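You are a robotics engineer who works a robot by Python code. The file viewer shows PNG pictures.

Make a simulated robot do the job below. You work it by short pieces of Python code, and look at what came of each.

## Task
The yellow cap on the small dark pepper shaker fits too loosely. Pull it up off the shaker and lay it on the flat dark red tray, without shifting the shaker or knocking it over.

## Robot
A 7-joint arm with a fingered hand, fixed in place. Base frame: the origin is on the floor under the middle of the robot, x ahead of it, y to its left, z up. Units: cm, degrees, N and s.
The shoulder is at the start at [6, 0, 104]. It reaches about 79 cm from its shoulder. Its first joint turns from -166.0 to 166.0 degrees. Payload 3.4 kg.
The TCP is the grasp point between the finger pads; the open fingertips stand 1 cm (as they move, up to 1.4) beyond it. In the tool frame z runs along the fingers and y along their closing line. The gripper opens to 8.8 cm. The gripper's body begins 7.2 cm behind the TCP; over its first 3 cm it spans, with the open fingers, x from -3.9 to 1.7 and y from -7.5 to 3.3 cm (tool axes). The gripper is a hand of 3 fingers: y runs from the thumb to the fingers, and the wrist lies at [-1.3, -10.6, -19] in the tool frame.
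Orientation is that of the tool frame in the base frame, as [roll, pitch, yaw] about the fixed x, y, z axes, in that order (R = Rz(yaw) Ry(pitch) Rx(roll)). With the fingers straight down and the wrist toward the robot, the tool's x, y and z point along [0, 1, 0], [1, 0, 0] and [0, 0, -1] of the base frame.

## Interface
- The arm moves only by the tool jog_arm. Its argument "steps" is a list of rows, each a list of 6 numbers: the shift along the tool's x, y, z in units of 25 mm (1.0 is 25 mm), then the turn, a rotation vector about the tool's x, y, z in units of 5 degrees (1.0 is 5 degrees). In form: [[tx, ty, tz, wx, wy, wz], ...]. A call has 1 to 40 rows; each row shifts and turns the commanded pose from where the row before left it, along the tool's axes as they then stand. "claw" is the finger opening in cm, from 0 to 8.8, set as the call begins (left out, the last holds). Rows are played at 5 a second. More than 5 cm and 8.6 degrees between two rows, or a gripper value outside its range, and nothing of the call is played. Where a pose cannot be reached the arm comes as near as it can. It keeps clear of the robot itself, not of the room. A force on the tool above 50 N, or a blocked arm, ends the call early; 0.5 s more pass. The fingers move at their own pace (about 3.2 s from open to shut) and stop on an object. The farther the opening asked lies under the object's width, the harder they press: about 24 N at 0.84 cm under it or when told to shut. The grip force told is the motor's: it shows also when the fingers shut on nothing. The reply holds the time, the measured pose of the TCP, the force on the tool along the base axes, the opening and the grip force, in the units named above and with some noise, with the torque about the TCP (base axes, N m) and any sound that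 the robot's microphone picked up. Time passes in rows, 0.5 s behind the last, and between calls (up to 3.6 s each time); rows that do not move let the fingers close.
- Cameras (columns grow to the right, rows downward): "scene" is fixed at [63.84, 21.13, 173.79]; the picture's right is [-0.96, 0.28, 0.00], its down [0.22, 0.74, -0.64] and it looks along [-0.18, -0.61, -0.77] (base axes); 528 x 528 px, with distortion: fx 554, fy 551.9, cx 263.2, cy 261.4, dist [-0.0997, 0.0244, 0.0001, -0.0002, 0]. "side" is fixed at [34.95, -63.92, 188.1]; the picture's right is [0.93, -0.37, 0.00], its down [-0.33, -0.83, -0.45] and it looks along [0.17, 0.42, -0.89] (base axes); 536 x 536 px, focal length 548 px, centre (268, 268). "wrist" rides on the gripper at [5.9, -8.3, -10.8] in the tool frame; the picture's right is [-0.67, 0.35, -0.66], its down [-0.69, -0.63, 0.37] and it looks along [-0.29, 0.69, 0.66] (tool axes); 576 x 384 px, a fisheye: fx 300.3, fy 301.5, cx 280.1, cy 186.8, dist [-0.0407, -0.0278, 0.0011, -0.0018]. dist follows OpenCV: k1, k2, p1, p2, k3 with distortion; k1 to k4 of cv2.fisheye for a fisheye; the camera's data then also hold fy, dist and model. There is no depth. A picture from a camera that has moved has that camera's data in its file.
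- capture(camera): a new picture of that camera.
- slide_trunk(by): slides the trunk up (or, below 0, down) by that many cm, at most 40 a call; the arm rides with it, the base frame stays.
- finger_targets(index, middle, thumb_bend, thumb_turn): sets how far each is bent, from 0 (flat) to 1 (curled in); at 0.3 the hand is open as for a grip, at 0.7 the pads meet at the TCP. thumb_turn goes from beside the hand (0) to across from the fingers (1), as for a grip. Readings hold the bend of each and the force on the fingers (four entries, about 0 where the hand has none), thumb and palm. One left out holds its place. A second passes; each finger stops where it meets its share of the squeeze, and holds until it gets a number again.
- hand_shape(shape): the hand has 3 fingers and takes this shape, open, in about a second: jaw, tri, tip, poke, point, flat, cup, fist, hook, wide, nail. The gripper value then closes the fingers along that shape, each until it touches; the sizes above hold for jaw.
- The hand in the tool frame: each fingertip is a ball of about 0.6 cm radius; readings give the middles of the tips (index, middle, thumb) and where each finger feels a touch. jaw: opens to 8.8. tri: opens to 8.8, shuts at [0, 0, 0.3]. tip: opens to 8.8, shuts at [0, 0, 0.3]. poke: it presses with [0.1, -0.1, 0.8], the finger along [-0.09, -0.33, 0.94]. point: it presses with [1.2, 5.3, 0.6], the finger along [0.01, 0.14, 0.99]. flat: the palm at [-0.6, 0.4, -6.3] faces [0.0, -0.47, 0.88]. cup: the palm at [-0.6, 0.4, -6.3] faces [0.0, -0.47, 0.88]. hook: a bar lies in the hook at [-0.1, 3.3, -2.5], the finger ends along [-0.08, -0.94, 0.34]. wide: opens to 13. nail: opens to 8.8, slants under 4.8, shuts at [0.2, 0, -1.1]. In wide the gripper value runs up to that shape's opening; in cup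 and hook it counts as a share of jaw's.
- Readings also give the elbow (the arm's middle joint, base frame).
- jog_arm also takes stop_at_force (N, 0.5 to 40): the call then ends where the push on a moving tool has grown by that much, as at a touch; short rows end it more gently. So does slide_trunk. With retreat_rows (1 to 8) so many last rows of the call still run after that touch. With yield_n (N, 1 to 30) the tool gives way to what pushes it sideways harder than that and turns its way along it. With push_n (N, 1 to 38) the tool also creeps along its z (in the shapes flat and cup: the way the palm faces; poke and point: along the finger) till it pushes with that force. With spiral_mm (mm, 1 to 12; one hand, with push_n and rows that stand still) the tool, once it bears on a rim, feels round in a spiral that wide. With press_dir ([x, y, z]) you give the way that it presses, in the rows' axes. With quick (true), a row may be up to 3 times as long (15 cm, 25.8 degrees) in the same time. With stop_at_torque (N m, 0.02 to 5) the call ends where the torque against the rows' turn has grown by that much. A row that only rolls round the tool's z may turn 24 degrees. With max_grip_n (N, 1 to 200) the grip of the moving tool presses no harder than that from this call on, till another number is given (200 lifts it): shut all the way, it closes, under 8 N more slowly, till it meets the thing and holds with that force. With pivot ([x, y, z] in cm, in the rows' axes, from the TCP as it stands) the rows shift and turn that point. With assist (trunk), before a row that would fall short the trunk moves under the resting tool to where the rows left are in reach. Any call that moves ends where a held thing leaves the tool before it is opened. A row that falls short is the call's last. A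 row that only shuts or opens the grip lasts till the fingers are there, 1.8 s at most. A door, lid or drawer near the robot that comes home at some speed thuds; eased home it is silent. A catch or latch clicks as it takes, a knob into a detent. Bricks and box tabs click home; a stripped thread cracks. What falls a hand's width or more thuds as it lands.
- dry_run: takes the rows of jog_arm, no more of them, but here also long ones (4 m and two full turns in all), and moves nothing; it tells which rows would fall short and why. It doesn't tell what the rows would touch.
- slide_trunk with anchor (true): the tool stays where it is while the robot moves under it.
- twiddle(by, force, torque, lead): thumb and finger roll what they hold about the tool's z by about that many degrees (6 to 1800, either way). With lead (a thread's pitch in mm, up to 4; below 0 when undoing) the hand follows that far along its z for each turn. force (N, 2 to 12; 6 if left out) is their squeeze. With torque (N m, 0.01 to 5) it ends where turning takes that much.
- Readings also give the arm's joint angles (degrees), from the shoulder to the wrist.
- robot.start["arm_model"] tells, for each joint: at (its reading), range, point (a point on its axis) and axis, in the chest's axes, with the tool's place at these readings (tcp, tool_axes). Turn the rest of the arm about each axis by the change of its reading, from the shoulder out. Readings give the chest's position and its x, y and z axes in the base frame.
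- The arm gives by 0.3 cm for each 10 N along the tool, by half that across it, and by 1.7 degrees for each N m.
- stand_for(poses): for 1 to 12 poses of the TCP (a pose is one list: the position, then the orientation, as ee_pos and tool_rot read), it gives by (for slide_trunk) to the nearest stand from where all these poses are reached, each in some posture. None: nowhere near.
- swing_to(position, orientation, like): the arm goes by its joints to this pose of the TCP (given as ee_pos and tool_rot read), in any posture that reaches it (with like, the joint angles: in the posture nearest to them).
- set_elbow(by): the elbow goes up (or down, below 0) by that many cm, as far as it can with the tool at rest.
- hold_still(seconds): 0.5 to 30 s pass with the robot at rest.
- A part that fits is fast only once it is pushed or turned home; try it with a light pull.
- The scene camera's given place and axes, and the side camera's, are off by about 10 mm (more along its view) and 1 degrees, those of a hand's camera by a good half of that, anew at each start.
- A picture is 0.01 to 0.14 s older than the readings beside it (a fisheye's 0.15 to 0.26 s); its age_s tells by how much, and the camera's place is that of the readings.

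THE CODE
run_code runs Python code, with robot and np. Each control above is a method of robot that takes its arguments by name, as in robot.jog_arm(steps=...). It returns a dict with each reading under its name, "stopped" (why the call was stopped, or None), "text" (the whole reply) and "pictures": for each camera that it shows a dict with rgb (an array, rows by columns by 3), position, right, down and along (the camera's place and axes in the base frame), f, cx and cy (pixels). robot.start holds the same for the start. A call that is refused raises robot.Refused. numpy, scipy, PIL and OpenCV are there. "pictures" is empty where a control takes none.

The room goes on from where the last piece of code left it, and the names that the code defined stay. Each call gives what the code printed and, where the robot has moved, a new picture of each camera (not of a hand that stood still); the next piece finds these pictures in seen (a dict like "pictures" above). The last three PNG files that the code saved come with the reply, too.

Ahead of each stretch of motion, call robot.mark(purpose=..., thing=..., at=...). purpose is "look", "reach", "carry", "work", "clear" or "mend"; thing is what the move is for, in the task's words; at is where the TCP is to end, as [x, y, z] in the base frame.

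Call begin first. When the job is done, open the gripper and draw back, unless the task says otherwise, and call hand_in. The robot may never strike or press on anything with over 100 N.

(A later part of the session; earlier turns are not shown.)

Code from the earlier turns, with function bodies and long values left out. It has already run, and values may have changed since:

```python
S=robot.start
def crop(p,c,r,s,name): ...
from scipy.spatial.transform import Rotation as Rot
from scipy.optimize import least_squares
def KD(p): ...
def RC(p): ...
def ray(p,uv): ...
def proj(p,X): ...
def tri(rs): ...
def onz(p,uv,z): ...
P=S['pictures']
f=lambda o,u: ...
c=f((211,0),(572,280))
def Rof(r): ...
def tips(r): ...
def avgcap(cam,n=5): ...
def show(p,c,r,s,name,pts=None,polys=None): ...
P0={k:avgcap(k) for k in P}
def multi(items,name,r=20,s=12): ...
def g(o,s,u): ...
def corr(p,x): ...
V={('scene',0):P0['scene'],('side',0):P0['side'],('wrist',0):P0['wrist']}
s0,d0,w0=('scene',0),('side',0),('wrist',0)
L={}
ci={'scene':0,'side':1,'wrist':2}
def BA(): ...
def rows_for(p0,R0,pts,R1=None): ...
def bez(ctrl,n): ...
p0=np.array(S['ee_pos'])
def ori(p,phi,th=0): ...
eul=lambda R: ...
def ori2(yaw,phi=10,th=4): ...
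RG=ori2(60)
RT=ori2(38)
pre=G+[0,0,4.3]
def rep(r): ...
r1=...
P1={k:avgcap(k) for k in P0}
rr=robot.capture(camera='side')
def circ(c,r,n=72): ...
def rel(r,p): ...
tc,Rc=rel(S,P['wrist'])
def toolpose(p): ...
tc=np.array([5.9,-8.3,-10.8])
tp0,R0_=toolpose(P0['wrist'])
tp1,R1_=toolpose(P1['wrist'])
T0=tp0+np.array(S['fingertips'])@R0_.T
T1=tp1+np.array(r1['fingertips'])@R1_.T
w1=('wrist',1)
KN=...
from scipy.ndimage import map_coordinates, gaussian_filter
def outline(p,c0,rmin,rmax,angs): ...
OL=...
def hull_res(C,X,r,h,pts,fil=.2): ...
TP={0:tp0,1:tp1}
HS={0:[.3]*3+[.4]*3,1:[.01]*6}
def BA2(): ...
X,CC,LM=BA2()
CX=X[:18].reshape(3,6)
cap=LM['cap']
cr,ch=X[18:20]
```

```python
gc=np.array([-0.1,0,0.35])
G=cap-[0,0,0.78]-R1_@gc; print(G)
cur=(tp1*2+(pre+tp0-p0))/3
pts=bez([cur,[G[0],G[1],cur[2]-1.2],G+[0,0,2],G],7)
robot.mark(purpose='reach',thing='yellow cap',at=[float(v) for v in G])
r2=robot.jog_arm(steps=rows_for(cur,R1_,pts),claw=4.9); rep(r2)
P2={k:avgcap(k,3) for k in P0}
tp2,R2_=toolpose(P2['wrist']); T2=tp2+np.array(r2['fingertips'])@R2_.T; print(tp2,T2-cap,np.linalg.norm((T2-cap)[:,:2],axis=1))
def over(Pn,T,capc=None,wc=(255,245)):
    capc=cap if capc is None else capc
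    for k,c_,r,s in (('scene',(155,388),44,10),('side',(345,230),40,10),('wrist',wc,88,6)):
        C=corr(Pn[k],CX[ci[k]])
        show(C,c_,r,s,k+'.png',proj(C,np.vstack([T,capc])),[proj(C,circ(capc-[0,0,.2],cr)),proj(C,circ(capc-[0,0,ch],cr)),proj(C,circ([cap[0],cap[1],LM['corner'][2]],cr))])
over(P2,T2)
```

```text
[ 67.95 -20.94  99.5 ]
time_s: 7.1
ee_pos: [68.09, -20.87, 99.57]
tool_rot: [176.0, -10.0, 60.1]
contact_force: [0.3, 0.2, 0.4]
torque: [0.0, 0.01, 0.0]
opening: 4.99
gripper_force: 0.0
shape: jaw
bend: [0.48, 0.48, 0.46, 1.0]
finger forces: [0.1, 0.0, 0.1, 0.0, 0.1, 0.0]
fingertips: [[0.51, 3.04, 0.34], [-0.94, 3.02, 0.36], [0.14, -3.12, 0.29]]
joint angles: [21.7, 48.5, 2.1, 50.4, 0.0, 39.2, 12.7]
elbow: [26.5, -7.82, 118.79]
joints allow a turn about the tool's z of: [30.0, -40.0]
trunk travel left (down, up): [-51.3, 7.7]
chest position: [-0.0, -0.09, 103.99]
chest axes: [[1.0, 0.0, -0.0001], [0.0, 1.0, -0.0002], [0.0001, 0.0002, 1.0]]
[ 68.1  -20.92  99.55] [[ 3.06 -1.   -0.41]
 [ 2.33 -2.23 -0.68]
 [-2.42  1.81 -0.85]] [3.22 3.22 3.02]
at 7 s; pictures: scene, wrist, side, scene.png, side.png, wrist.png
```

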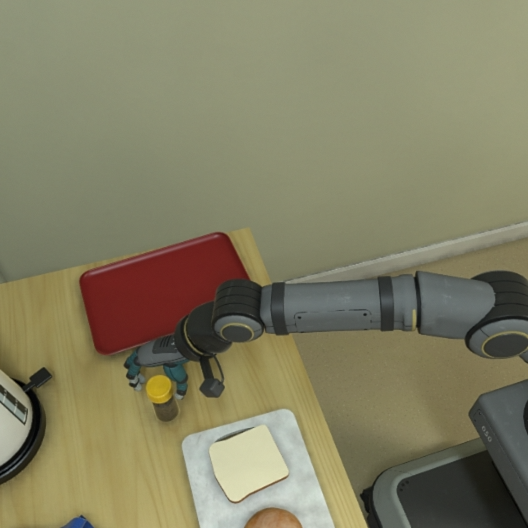

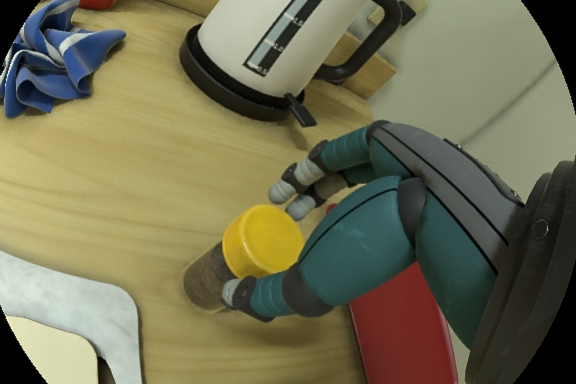

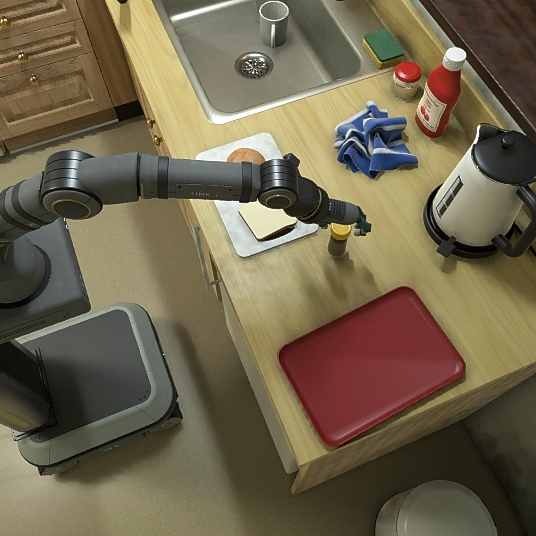

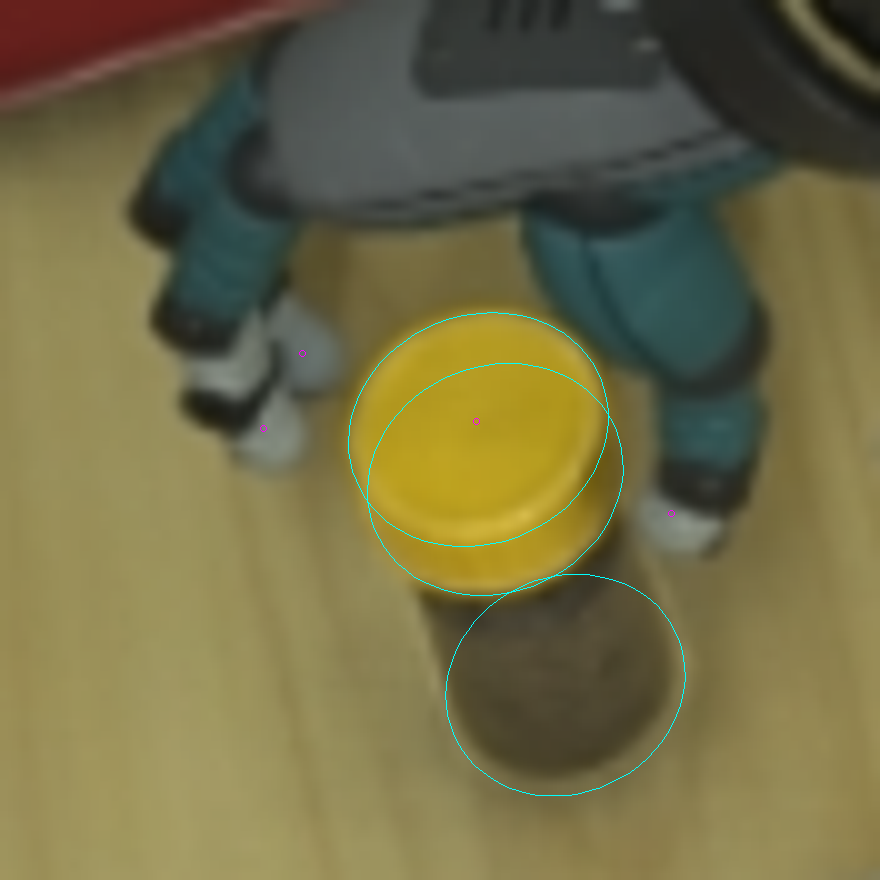

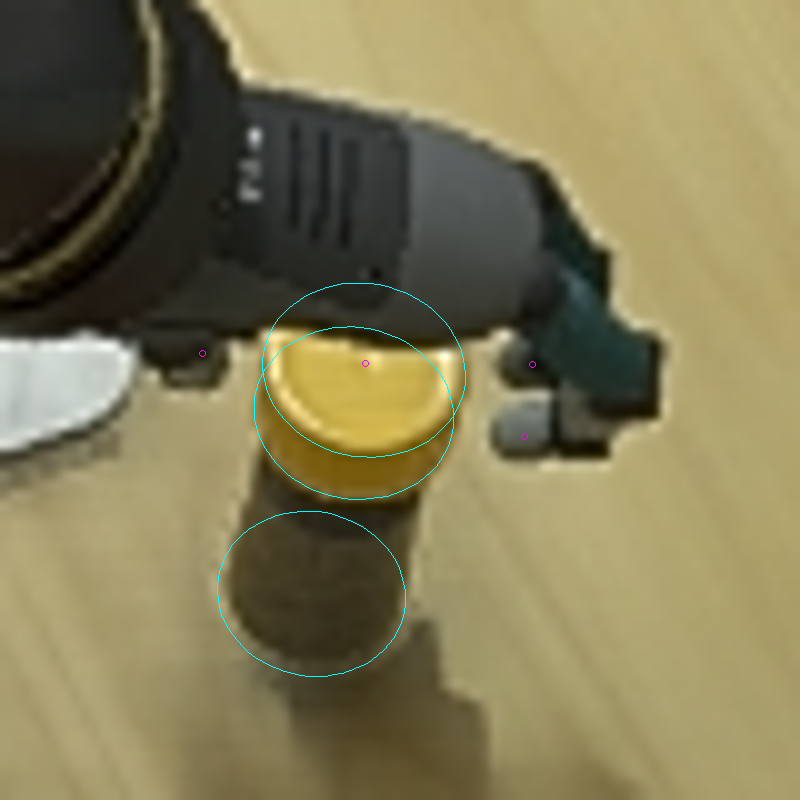

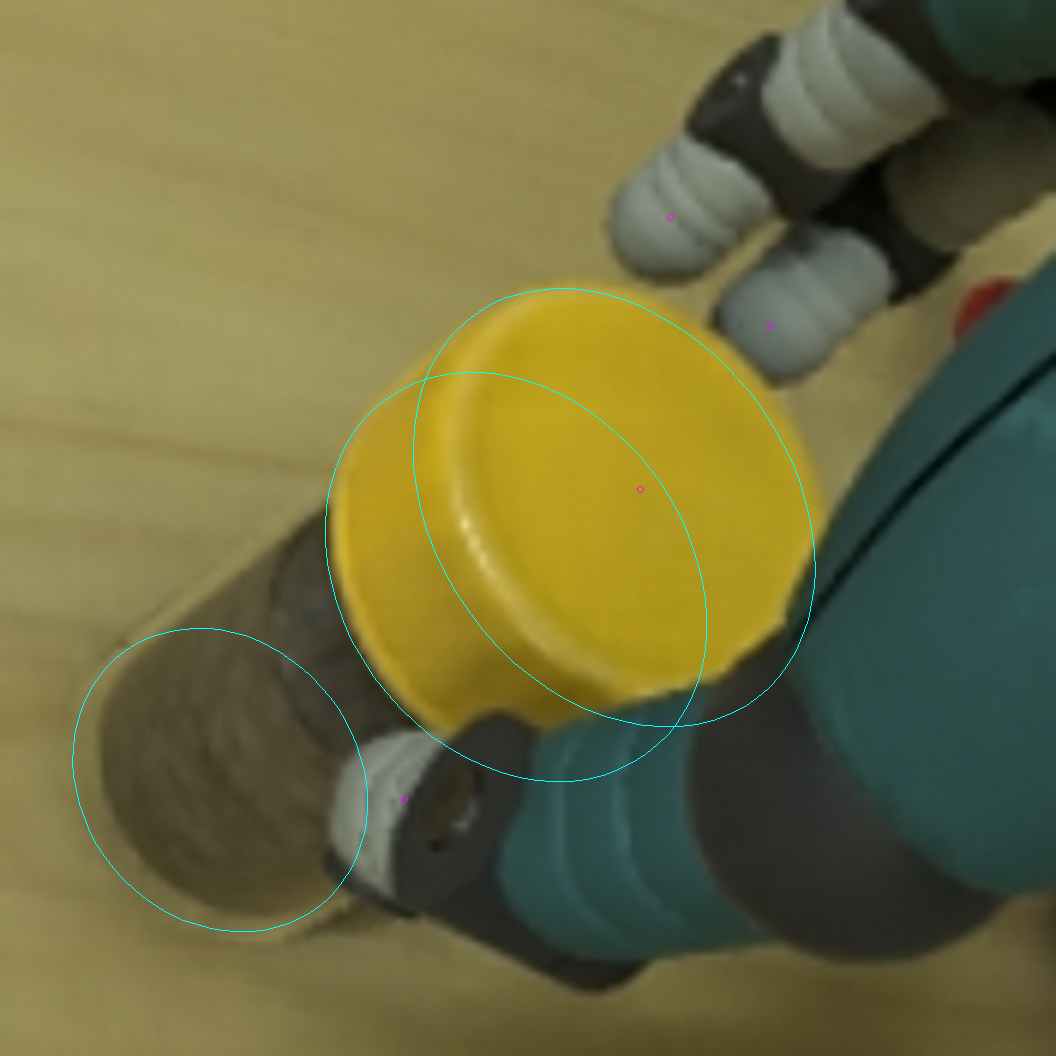

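```python
robot.mark(purpose='reach',thing='yellow cap',at=[float(v) for v in G])
r3=robot.jog_arm(steps=[[0]*6],claw=0,max_grip_n=7); rep(r3)
P3={k:avgcap(k,3) for k in P0}
tp3,R3_=toolpose(P3['wrist']); T3=tp3+np.array(r3['fingertips'])@R3_.T; print(tp3,T3-cap,np.linalg.norm((T3-cap)[:,:2],axis=1))
over(P3,T3)
```

```text
time_s: 8.6
ee_pos: [68.09, -20.86, 99.55]
tool_rot: [176.0, -10.0, 60.1]
contact_force: [-0.2, 0.1, 1.0]
mean force: [-0.07, -0.06, 0.29]
torque: [0.02, 0.03, -0.01]
opening: 3.4
gripper_force: 5.2
shape: jaw
bend: [0.56, 0.56, 0.54, 1.0]
finger forces: [3.1, 2.1, 0.1, 0.0, 5.0, 0.0]
fingertips: [[0.51, 2.07, 0.33], [-0.85, 2.22, 0.36], [0.0, -2.5, 0.16]]
touch: [[0.32, 1.87, 0.28], [-0.81, 1.72, 0.31], [-0.02, -1.96, 0.17]]
joint angles: [21.7, 48.5, 2.1, 50.4, 0.0, 39.2, 12.7]
elbow: [26.5, -7.82, 118.79]
joints allow a turn about the tool's z of: [30.0, -40.0]
trunk travel left (down, up): [-51.3, 7.7]
chest position: [-0.0, -0.09, 103.99]
chest axes: [[1.0, 0.0, -0.0001], [0.0, 1.0, -0.0001], [0.0001, 0.0001, 1.0]]
[ 68.1  -20.91  99.53] [[ 2.23 -0.5  -0.49]
 [ 1.69 -1.73 -0.74]
 [-1.97  1.37 -0.73]] [2.28 2.42 2.4 ]
at 9 s; pictures: scene, wrist, side, scene.png, side.png, wrist.png
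```

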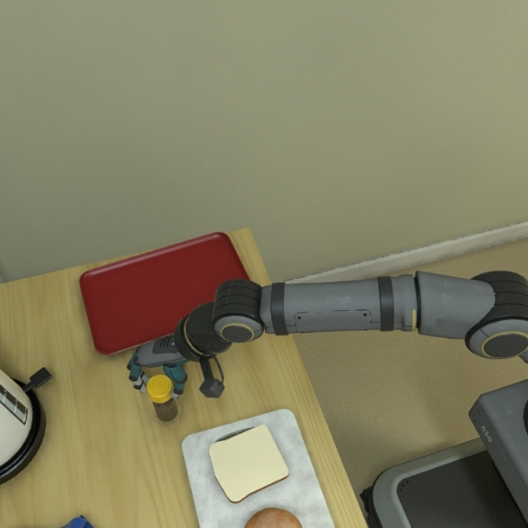

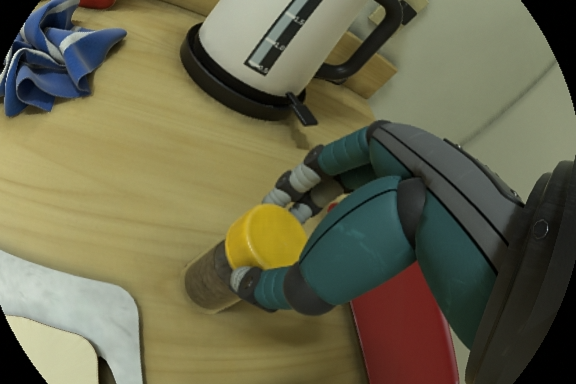

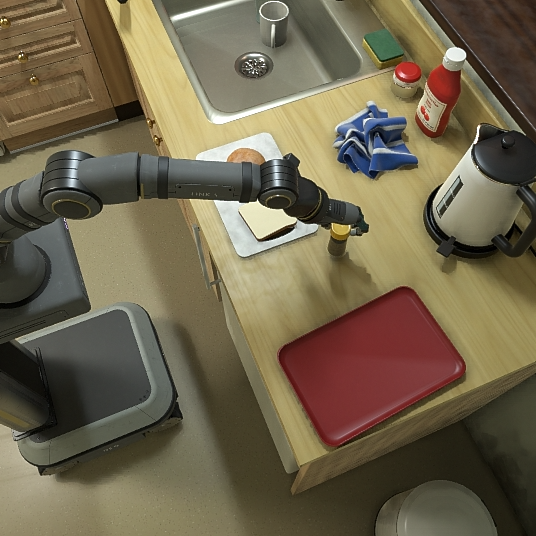

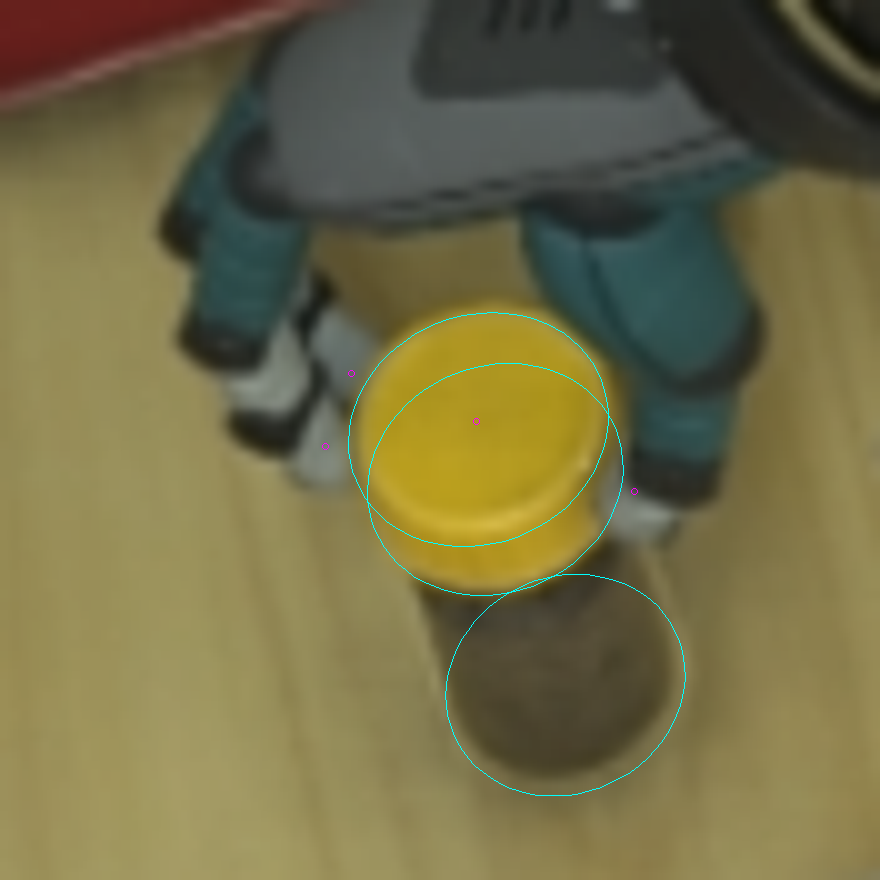

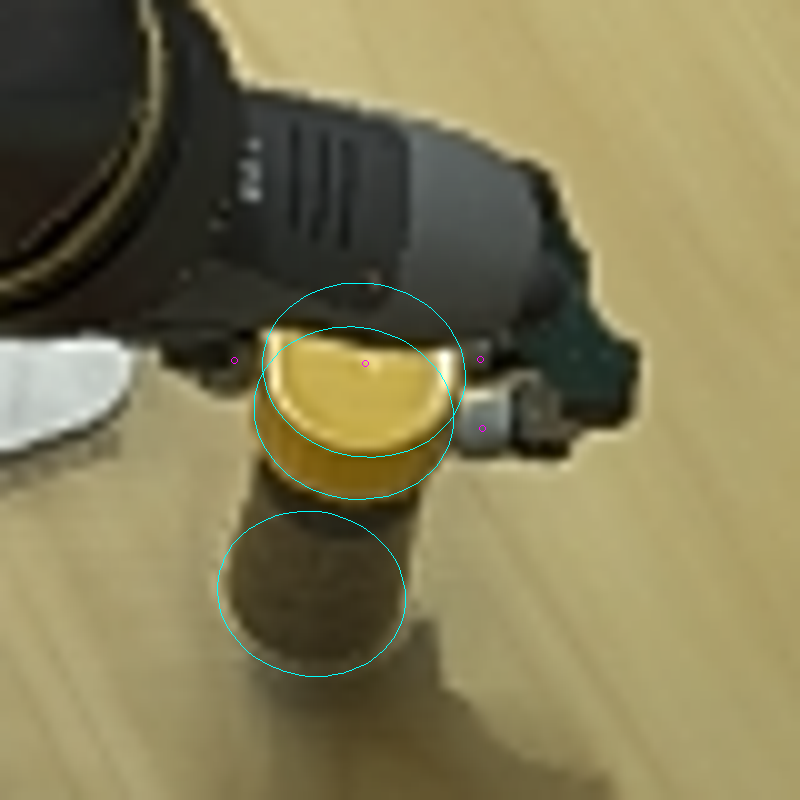

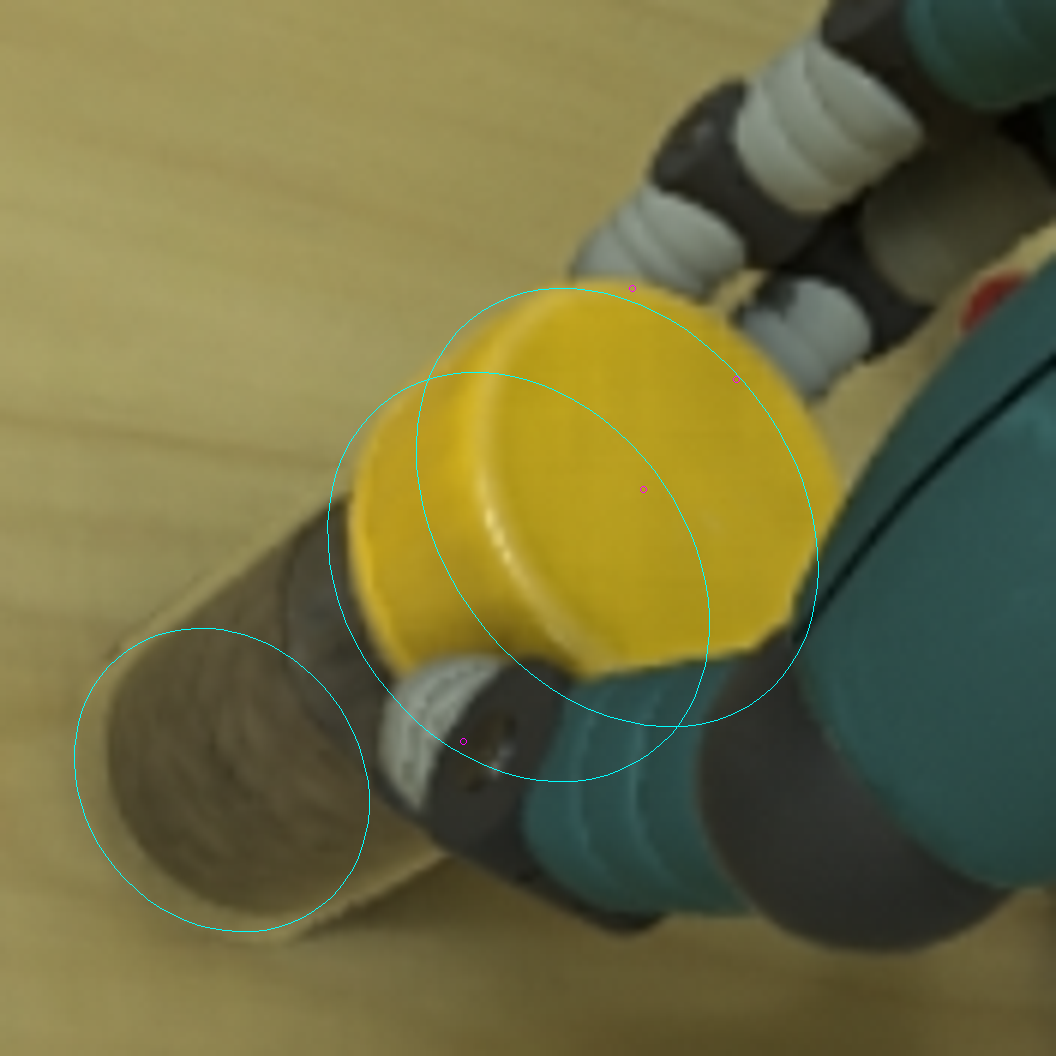

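```python
robot.mark(purpose='work',thing='yellow cap',at=[float(v) for v in G+[0,0,3.5]])
pts=G+np.outer([.08,.2,.35,.5,.65,.8],[0,0,1])
r4=robot.jog_arm(steps=rows_for(G,RG,pts)); rep(r4); cur=pts[-1]
P4={k:avgcap(k,3) for k in P0}
tp4,R4_=toolpose(P4['wrist']); T4=tp4+np.array(r4['fingertips'])@R4_.T; print(tp4)
over(P4,T4,cap+[0,0,.95])
```

```text
time_s: 10.3
ee_pos: [67.97, -20.78, 100.29]
tool_rot: [176.0, -10.0, 60.1]
contact_force: [0.8, -0.3, 0.1]
torque: [0.02, 0.03, 0.03]
opening: 3.41
gripper_force: 5.1
shape: jaw
bend: [0.56, 0.56, 0.53, 1.0]
finger forces: [3.3, 1.6, 0.0, 0.0, 4.7, 0.0]
fingertips: [[0.51, 2.07, 0.33], [-0.96, 2.21, 0.29], [0.0, -2.5, 0.16]]
touch: [[0.31, 1.77, 0.39], [-0.78, 1.73, 0.28], [0.05, -2.0, 0.29]]
joint angles: [21.6, 48.2, 2.0, 49.4, 0.0, 40.5, 12.8]
elbow: [26.14, -7.56, 118.76]
joints allow a turn about the tool's z of: [30.0, -40.0]
trunk travel left (down, up): [-51.3, 7.7]
chest position: [-0.0, -0.1, 103.99]
chest axes: [[1.0, 0.0, -0.0001], [0.0, 1.0, -0.0001], [0.0001, 0.0001, 1.0]]
[ 67.94 -20.91 100.33]
at 10 s; pictures: scene, wrist, side, scene.png, side.png, wrist.png
```

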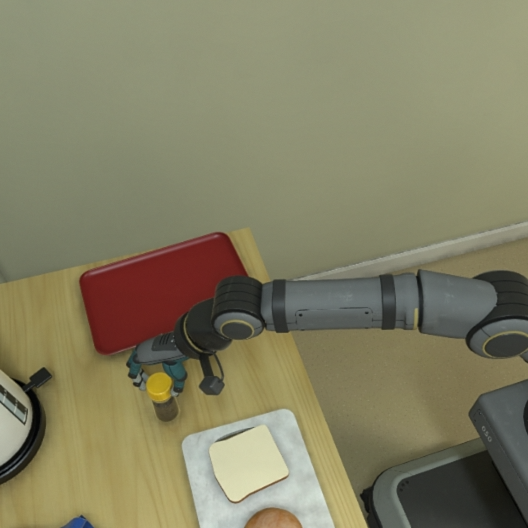

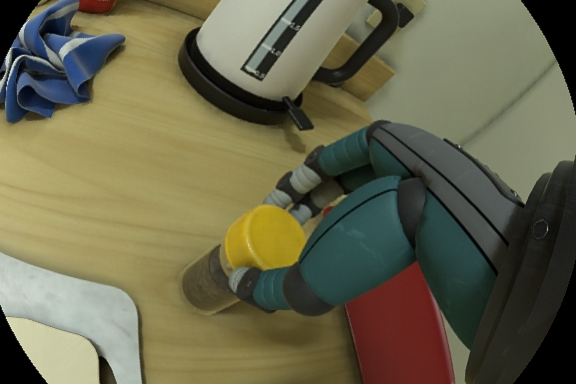

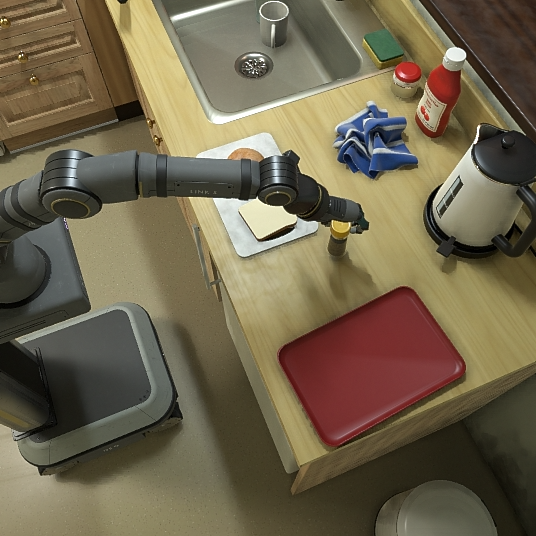

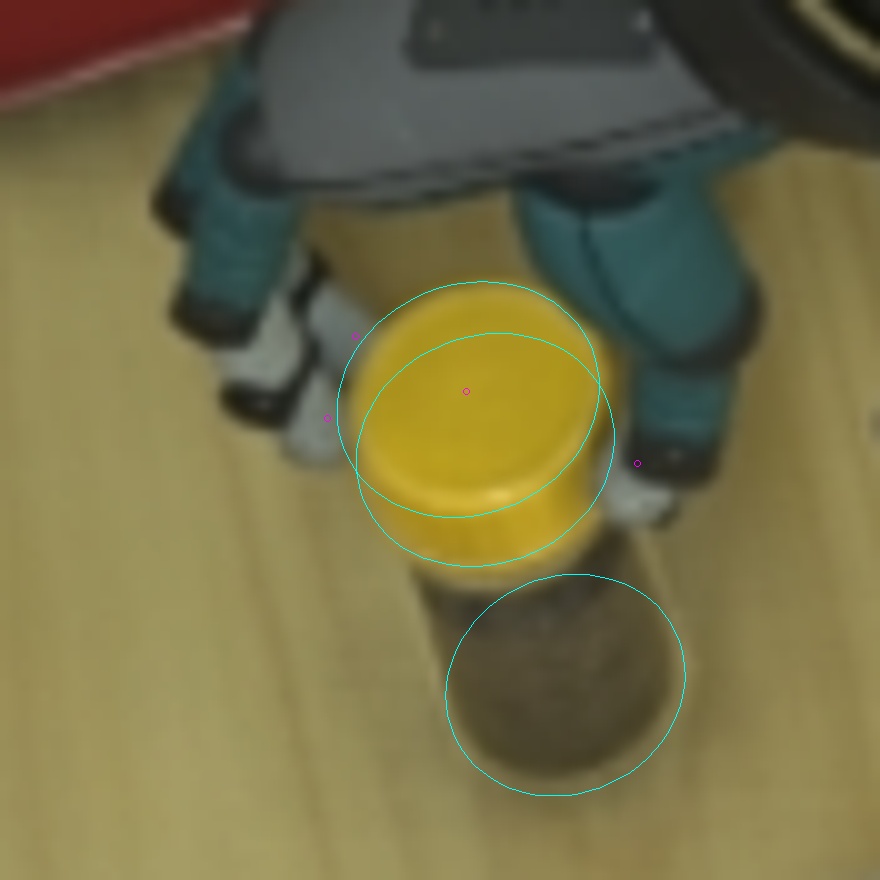

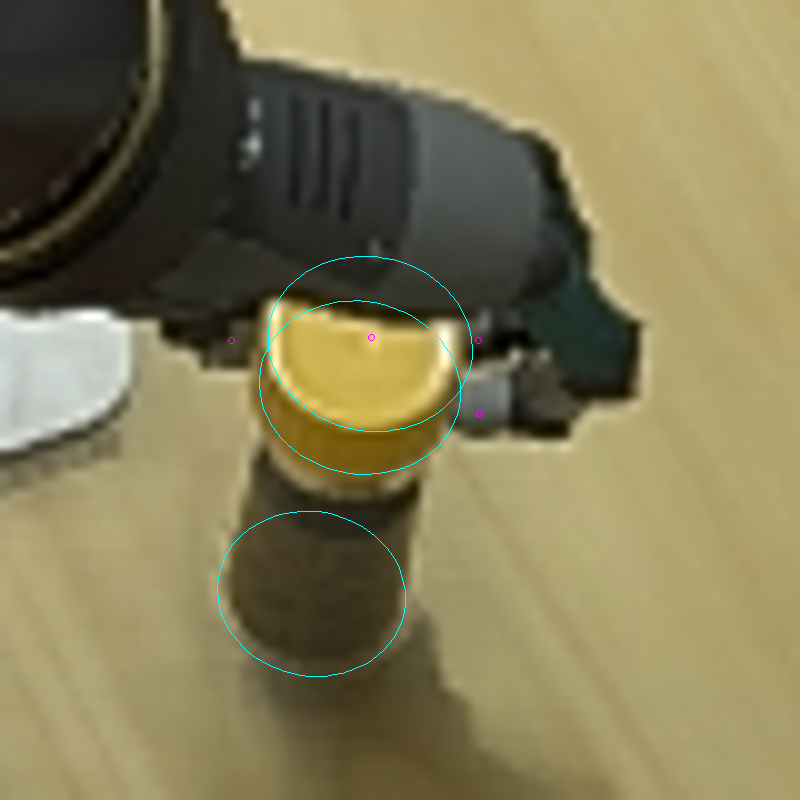

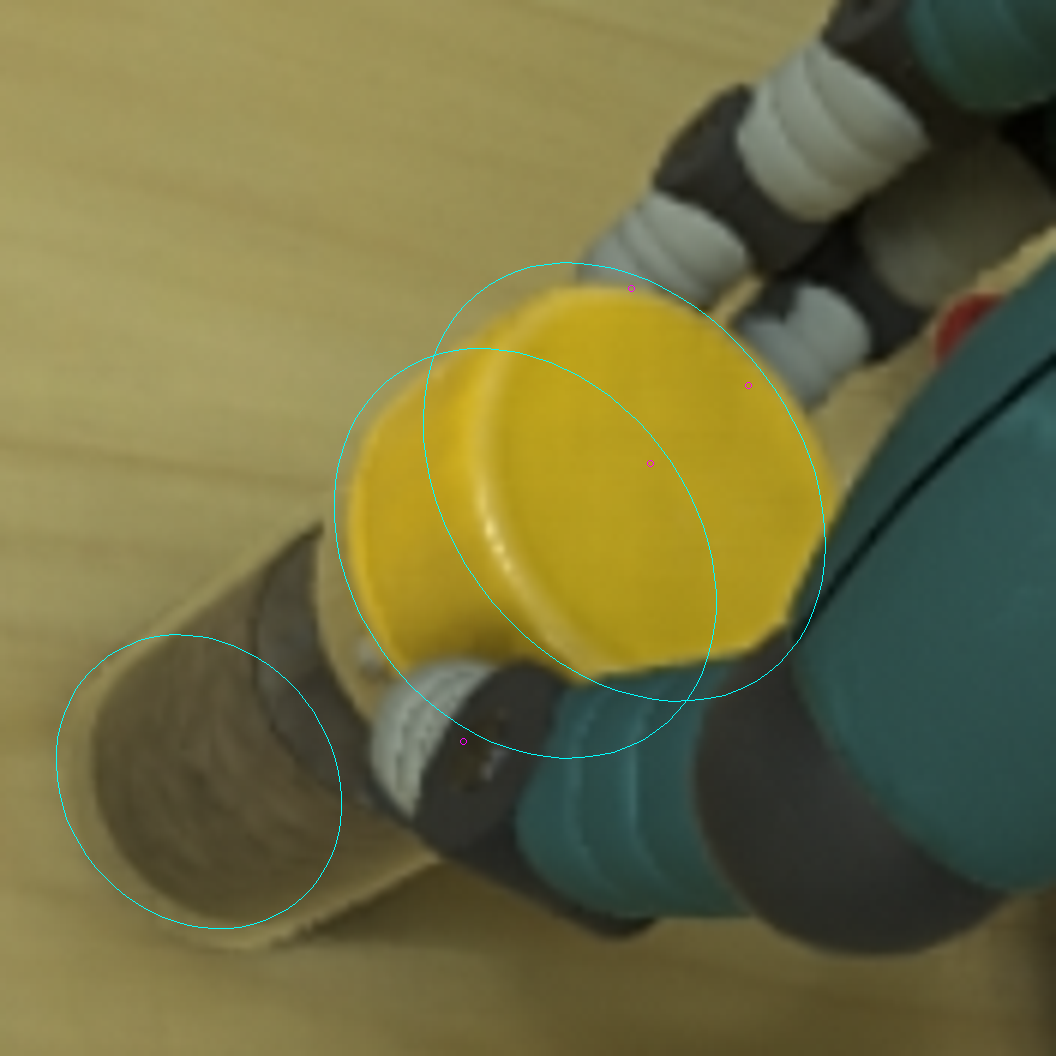

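```python
pts=G+np.outer([.95,1.15,1.4,1.7,2.1,2.6,3.1,3.5],[0,0,1])
r5=robot.jog_arm(steps=rows_for(cur,RG,pts)); rep(r5); cur=pts[-1]
P5={k:avgcap(k,3) for k in P0}
tp5,R5_=toolpose(P5['wrist']); T5=tp5+np.array(r5['fingertips'])@R5_.T; print(tp5)
over(P5,T5,cap+[-.15,0,3.6])
C0={k:corr(P0[k],CX[ci[k]]) for k in P0}
for u,v in [((519,602),(552,702)),((452,461),(660,900)),((158,548),(936,745)),((200,714),(817,568))]:
    print(tri([ray(C0['scene'],np.array(u)/2-.5),ray(C0['side'],np.array(v)/2-.5)]))
```

```text
time_s: 12.3
ee_pos: [68.08, -20.73, 103.0]
tool_rot: [176.0, -10.0, 60.1]
contact_force: [0.4, 0.7, 0.2]
torque: [-0.01, 0.01, 0.01]
opening: 3.29
gripper_force: 4.9
shape: jaw
bend: [0.56, 0.56, 0.54, 1.0]
finger forces: [2.9, 1.8, 0.1, 0.0, 4.7, 0.0]
fingertips: [[0.51, 2.07, 0.33], [-0.96, 2.21, 0.29], [-0.03, -2.52, 0.31]]
touch: [[0.34, 1.81, 0.28], [-0.8, 1.69, 0.31], [0.04, -2.17, 0.25]]
joint angles: [21.5, 48.8, 1.9, 43.6, 0.0, 45.7, 12.9]
elbow: [26.46, -7.84, 118.62]
joints allow a turn about the tool's z of: [20.0, -30.0]
trunk travel left (down, up): [-51.3, 7.7]
chest position: [-0.0, -0.09, 103.99]
chest axes: [[1.0, 0.0, -0.0001], [0.0, 1.0, -0.0002], [0.0001, 0.0002, 1.0]]
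[ 68.13 -20.85 102.89]
(array([ 48.19, -36.5 ,  92.62]), [0.04, 0.04])
(array([ 49.74, -55.68,  91.99]), [0.28, 0.28])
(array([ 78.86, -53.13,  91.66]), [0.12, 0.12])
(array([ 77.13, -33.65,  91.94]), [0.12, 0.12])
at 12 s; pictures: scene, wrist, side, scene.png, side.png, wrist.png
```

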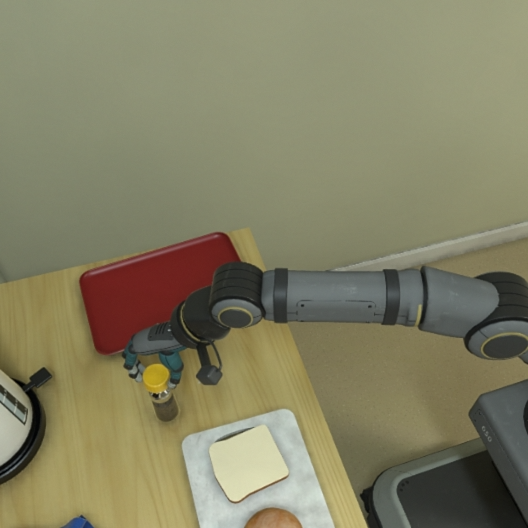

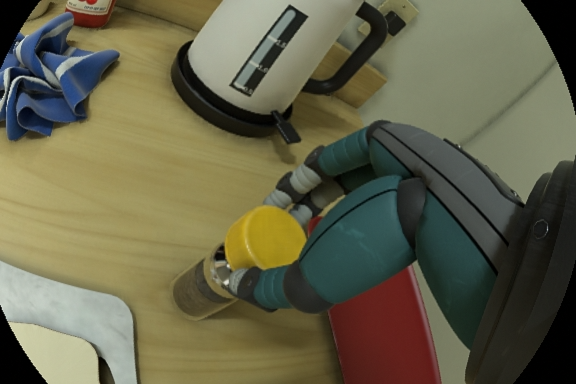

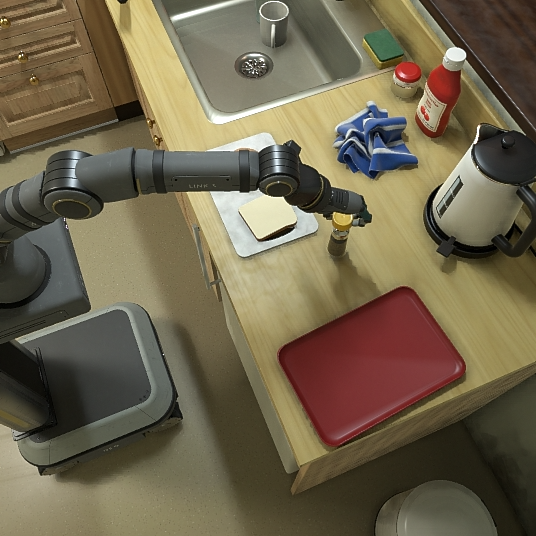

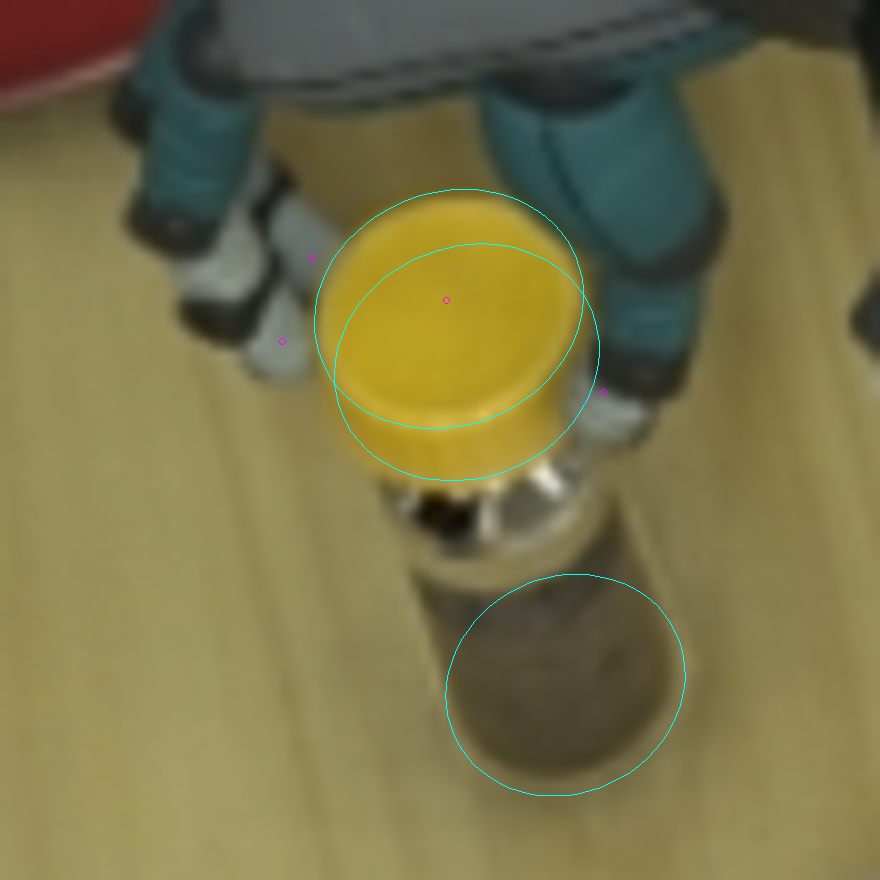

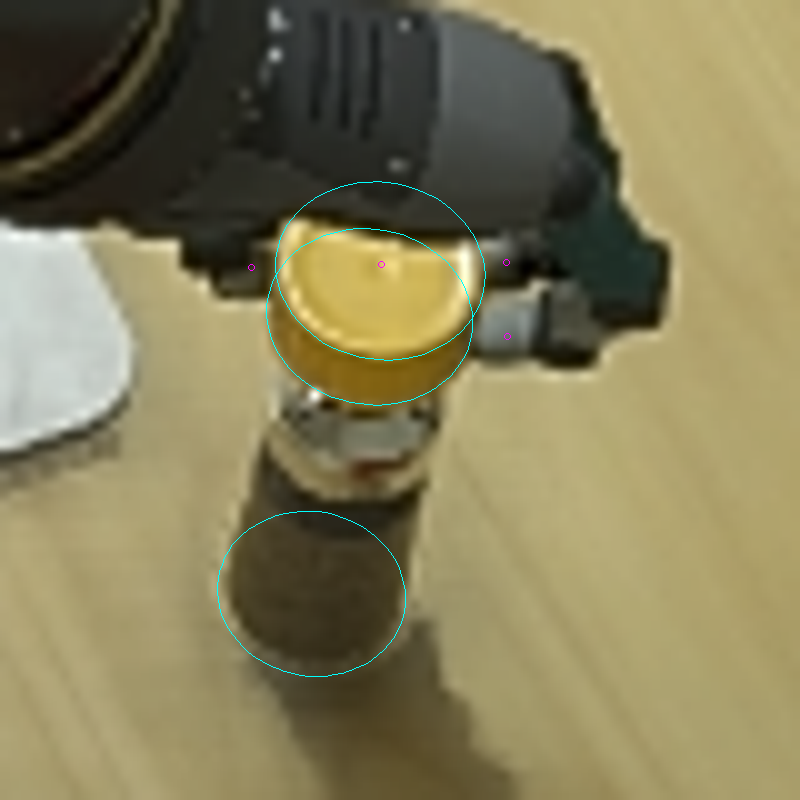

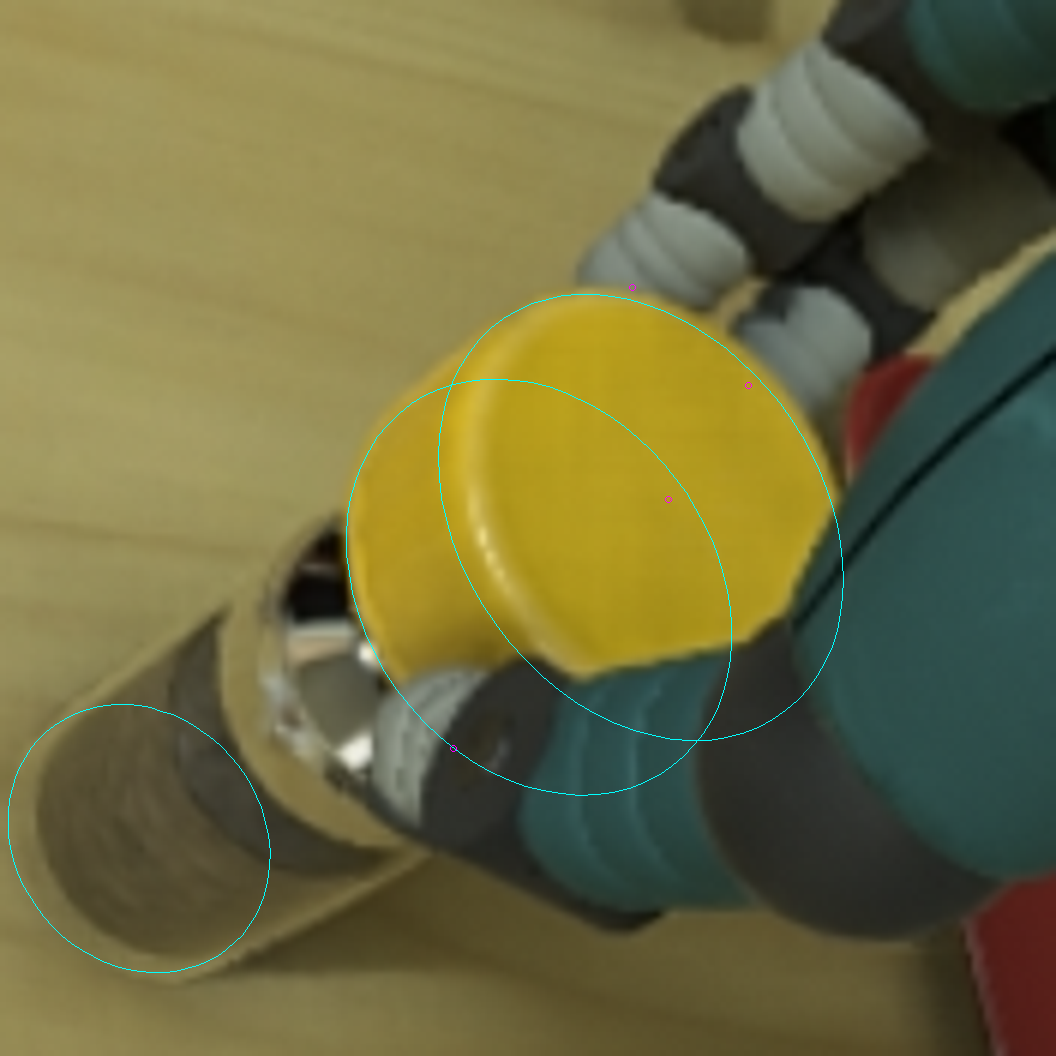

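```python
Tp=np.array([57.5,-43.0,92.3]); hov=Tp+[0,0,1.3]
pts=bez([cur,cur+[-4.5,-8,1.6],hov+[0,1,8],hov],16)
print(np.c_[pts,np.linalg.norm((pts-cap)[:,:2],axis=1)])
rows=rows_for(cur,RG,pts,RT)
t=robot.dry_run(steps=rows+rows_for(hov,RT,np.array([Tp-[0,0,.6]])))['text']; print(t)
if 'every row is in reach' in t:
    robot.mark(purpose='carry',thing='yellow cap',at=[float(v) for v in Tp])
    r6=robot.jog_arm(steps=rows); rep(r6); cur=hov
    P6={k:avgcap(k,3) for k in P0}
    tp6,R6_=toolpose(P6['wrist']); T6=tp6+np.array(r6['fingertips'])@R6_.T; print(tp6)
    capt=R5_.T@(cap+[-.15,0,3.6]-tp5); c6=tp6+R6_@capt
    for k,r,s in (('scene',36,12),('side',36,12),('wrist',88,6)):
        C=corr(P6[k],CX[ci[k]])
        print(show(C,proj(C,c6)[0],r,s,k+'.png',proj(C,np.vstack([T6,c6])),[proj(C,circ(c6-[0,0,.2],cr)),proj(C,circ(c6-[0,0,ch],cr))]))
```

```text
[[ 67.8  -21.22 103.06   0.28]
 [ 67.36 -22.   103.19   1.17]
 [ 66.7  -23.23 103.33   2.57]
 [ 65.84 -24.84 103.41   4.39]
 [ 64.86 -26.76 103.39   6.55]
 [ 63.78 -28.91 103.21   8.95]
 [ 62.66 -31.2  102.84  11.5 ]
 [ 61.54 -33.53 102.25  14.09]
 [ 60.47 -35.83 101.43  16.62]
 [ 59.5  -37.96 100.36  18.96]
 [ 58.69 -39.81  99.06  20.98]
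 [ 58.08 -41.27  97.59  22.55]
 [ 57.71 -42.24  96.09  23.59]
 [ 57.55 -42.75  94.8   24.12]
 [ 57.5  -42.95  93.92  24.32]
 [ 57.5  -43.    93.6   24.37]]
every row is in reach
fingertips at the last pose, as now bent (base frame): [[59.3, -44.3, 91.6], [58.2, -45.3, 91.3], [56.2, -40.9, 91.2]]
time_s: 16.0
ee_pos: [57.62, -42.87, 93.56]
tool_rot: [176.2, -10.2, 38.2]
contact_force: [-1.2, 0.2, 0.8]
torque: [-0.03, 0.03, -0.01]
opening: 3.29
gripper_force: 5.2
shape: jaw
bend: [0.56, 0.56, 0.54, 1.0]
finger forces: [2.8, 1.8, 0.0, 0.0, 4.6, 0.0]
fingertips: [[0.51, 2.07, 0.33], [-0.96, 2.21, 0.29], [-0.03, -2.52, 0.31]]
touch: [[0.39, 1.79, 0.28], [-0.78, 1.64, 0.3], [-0.02, -2.12, 0.36]]
joint angles: [40.5, 56.9, -2.8, 46.8, 5.3, 34.7, 11.2]
elbow: [23.85, -15.77, 115.37]
joints allow a turn about the tool's z of: [30.0, -40.0]
trunk travel left (down, up): [-51.3, 7.7]
chest position: [-0.02, -0.13, 103.99]
chest axes: [[1.0, 0.0, 0.0001], [0.0, 1.0, 0.0002], [-0.0001, -0.0002, 1.0]]
[ 57.54 -42.95  93.69]
(164, 243)
(300, 325)
(189, 151)
at 16 s; pictures: scene, wrist, side, scene.png, side.png, wrist.png
```

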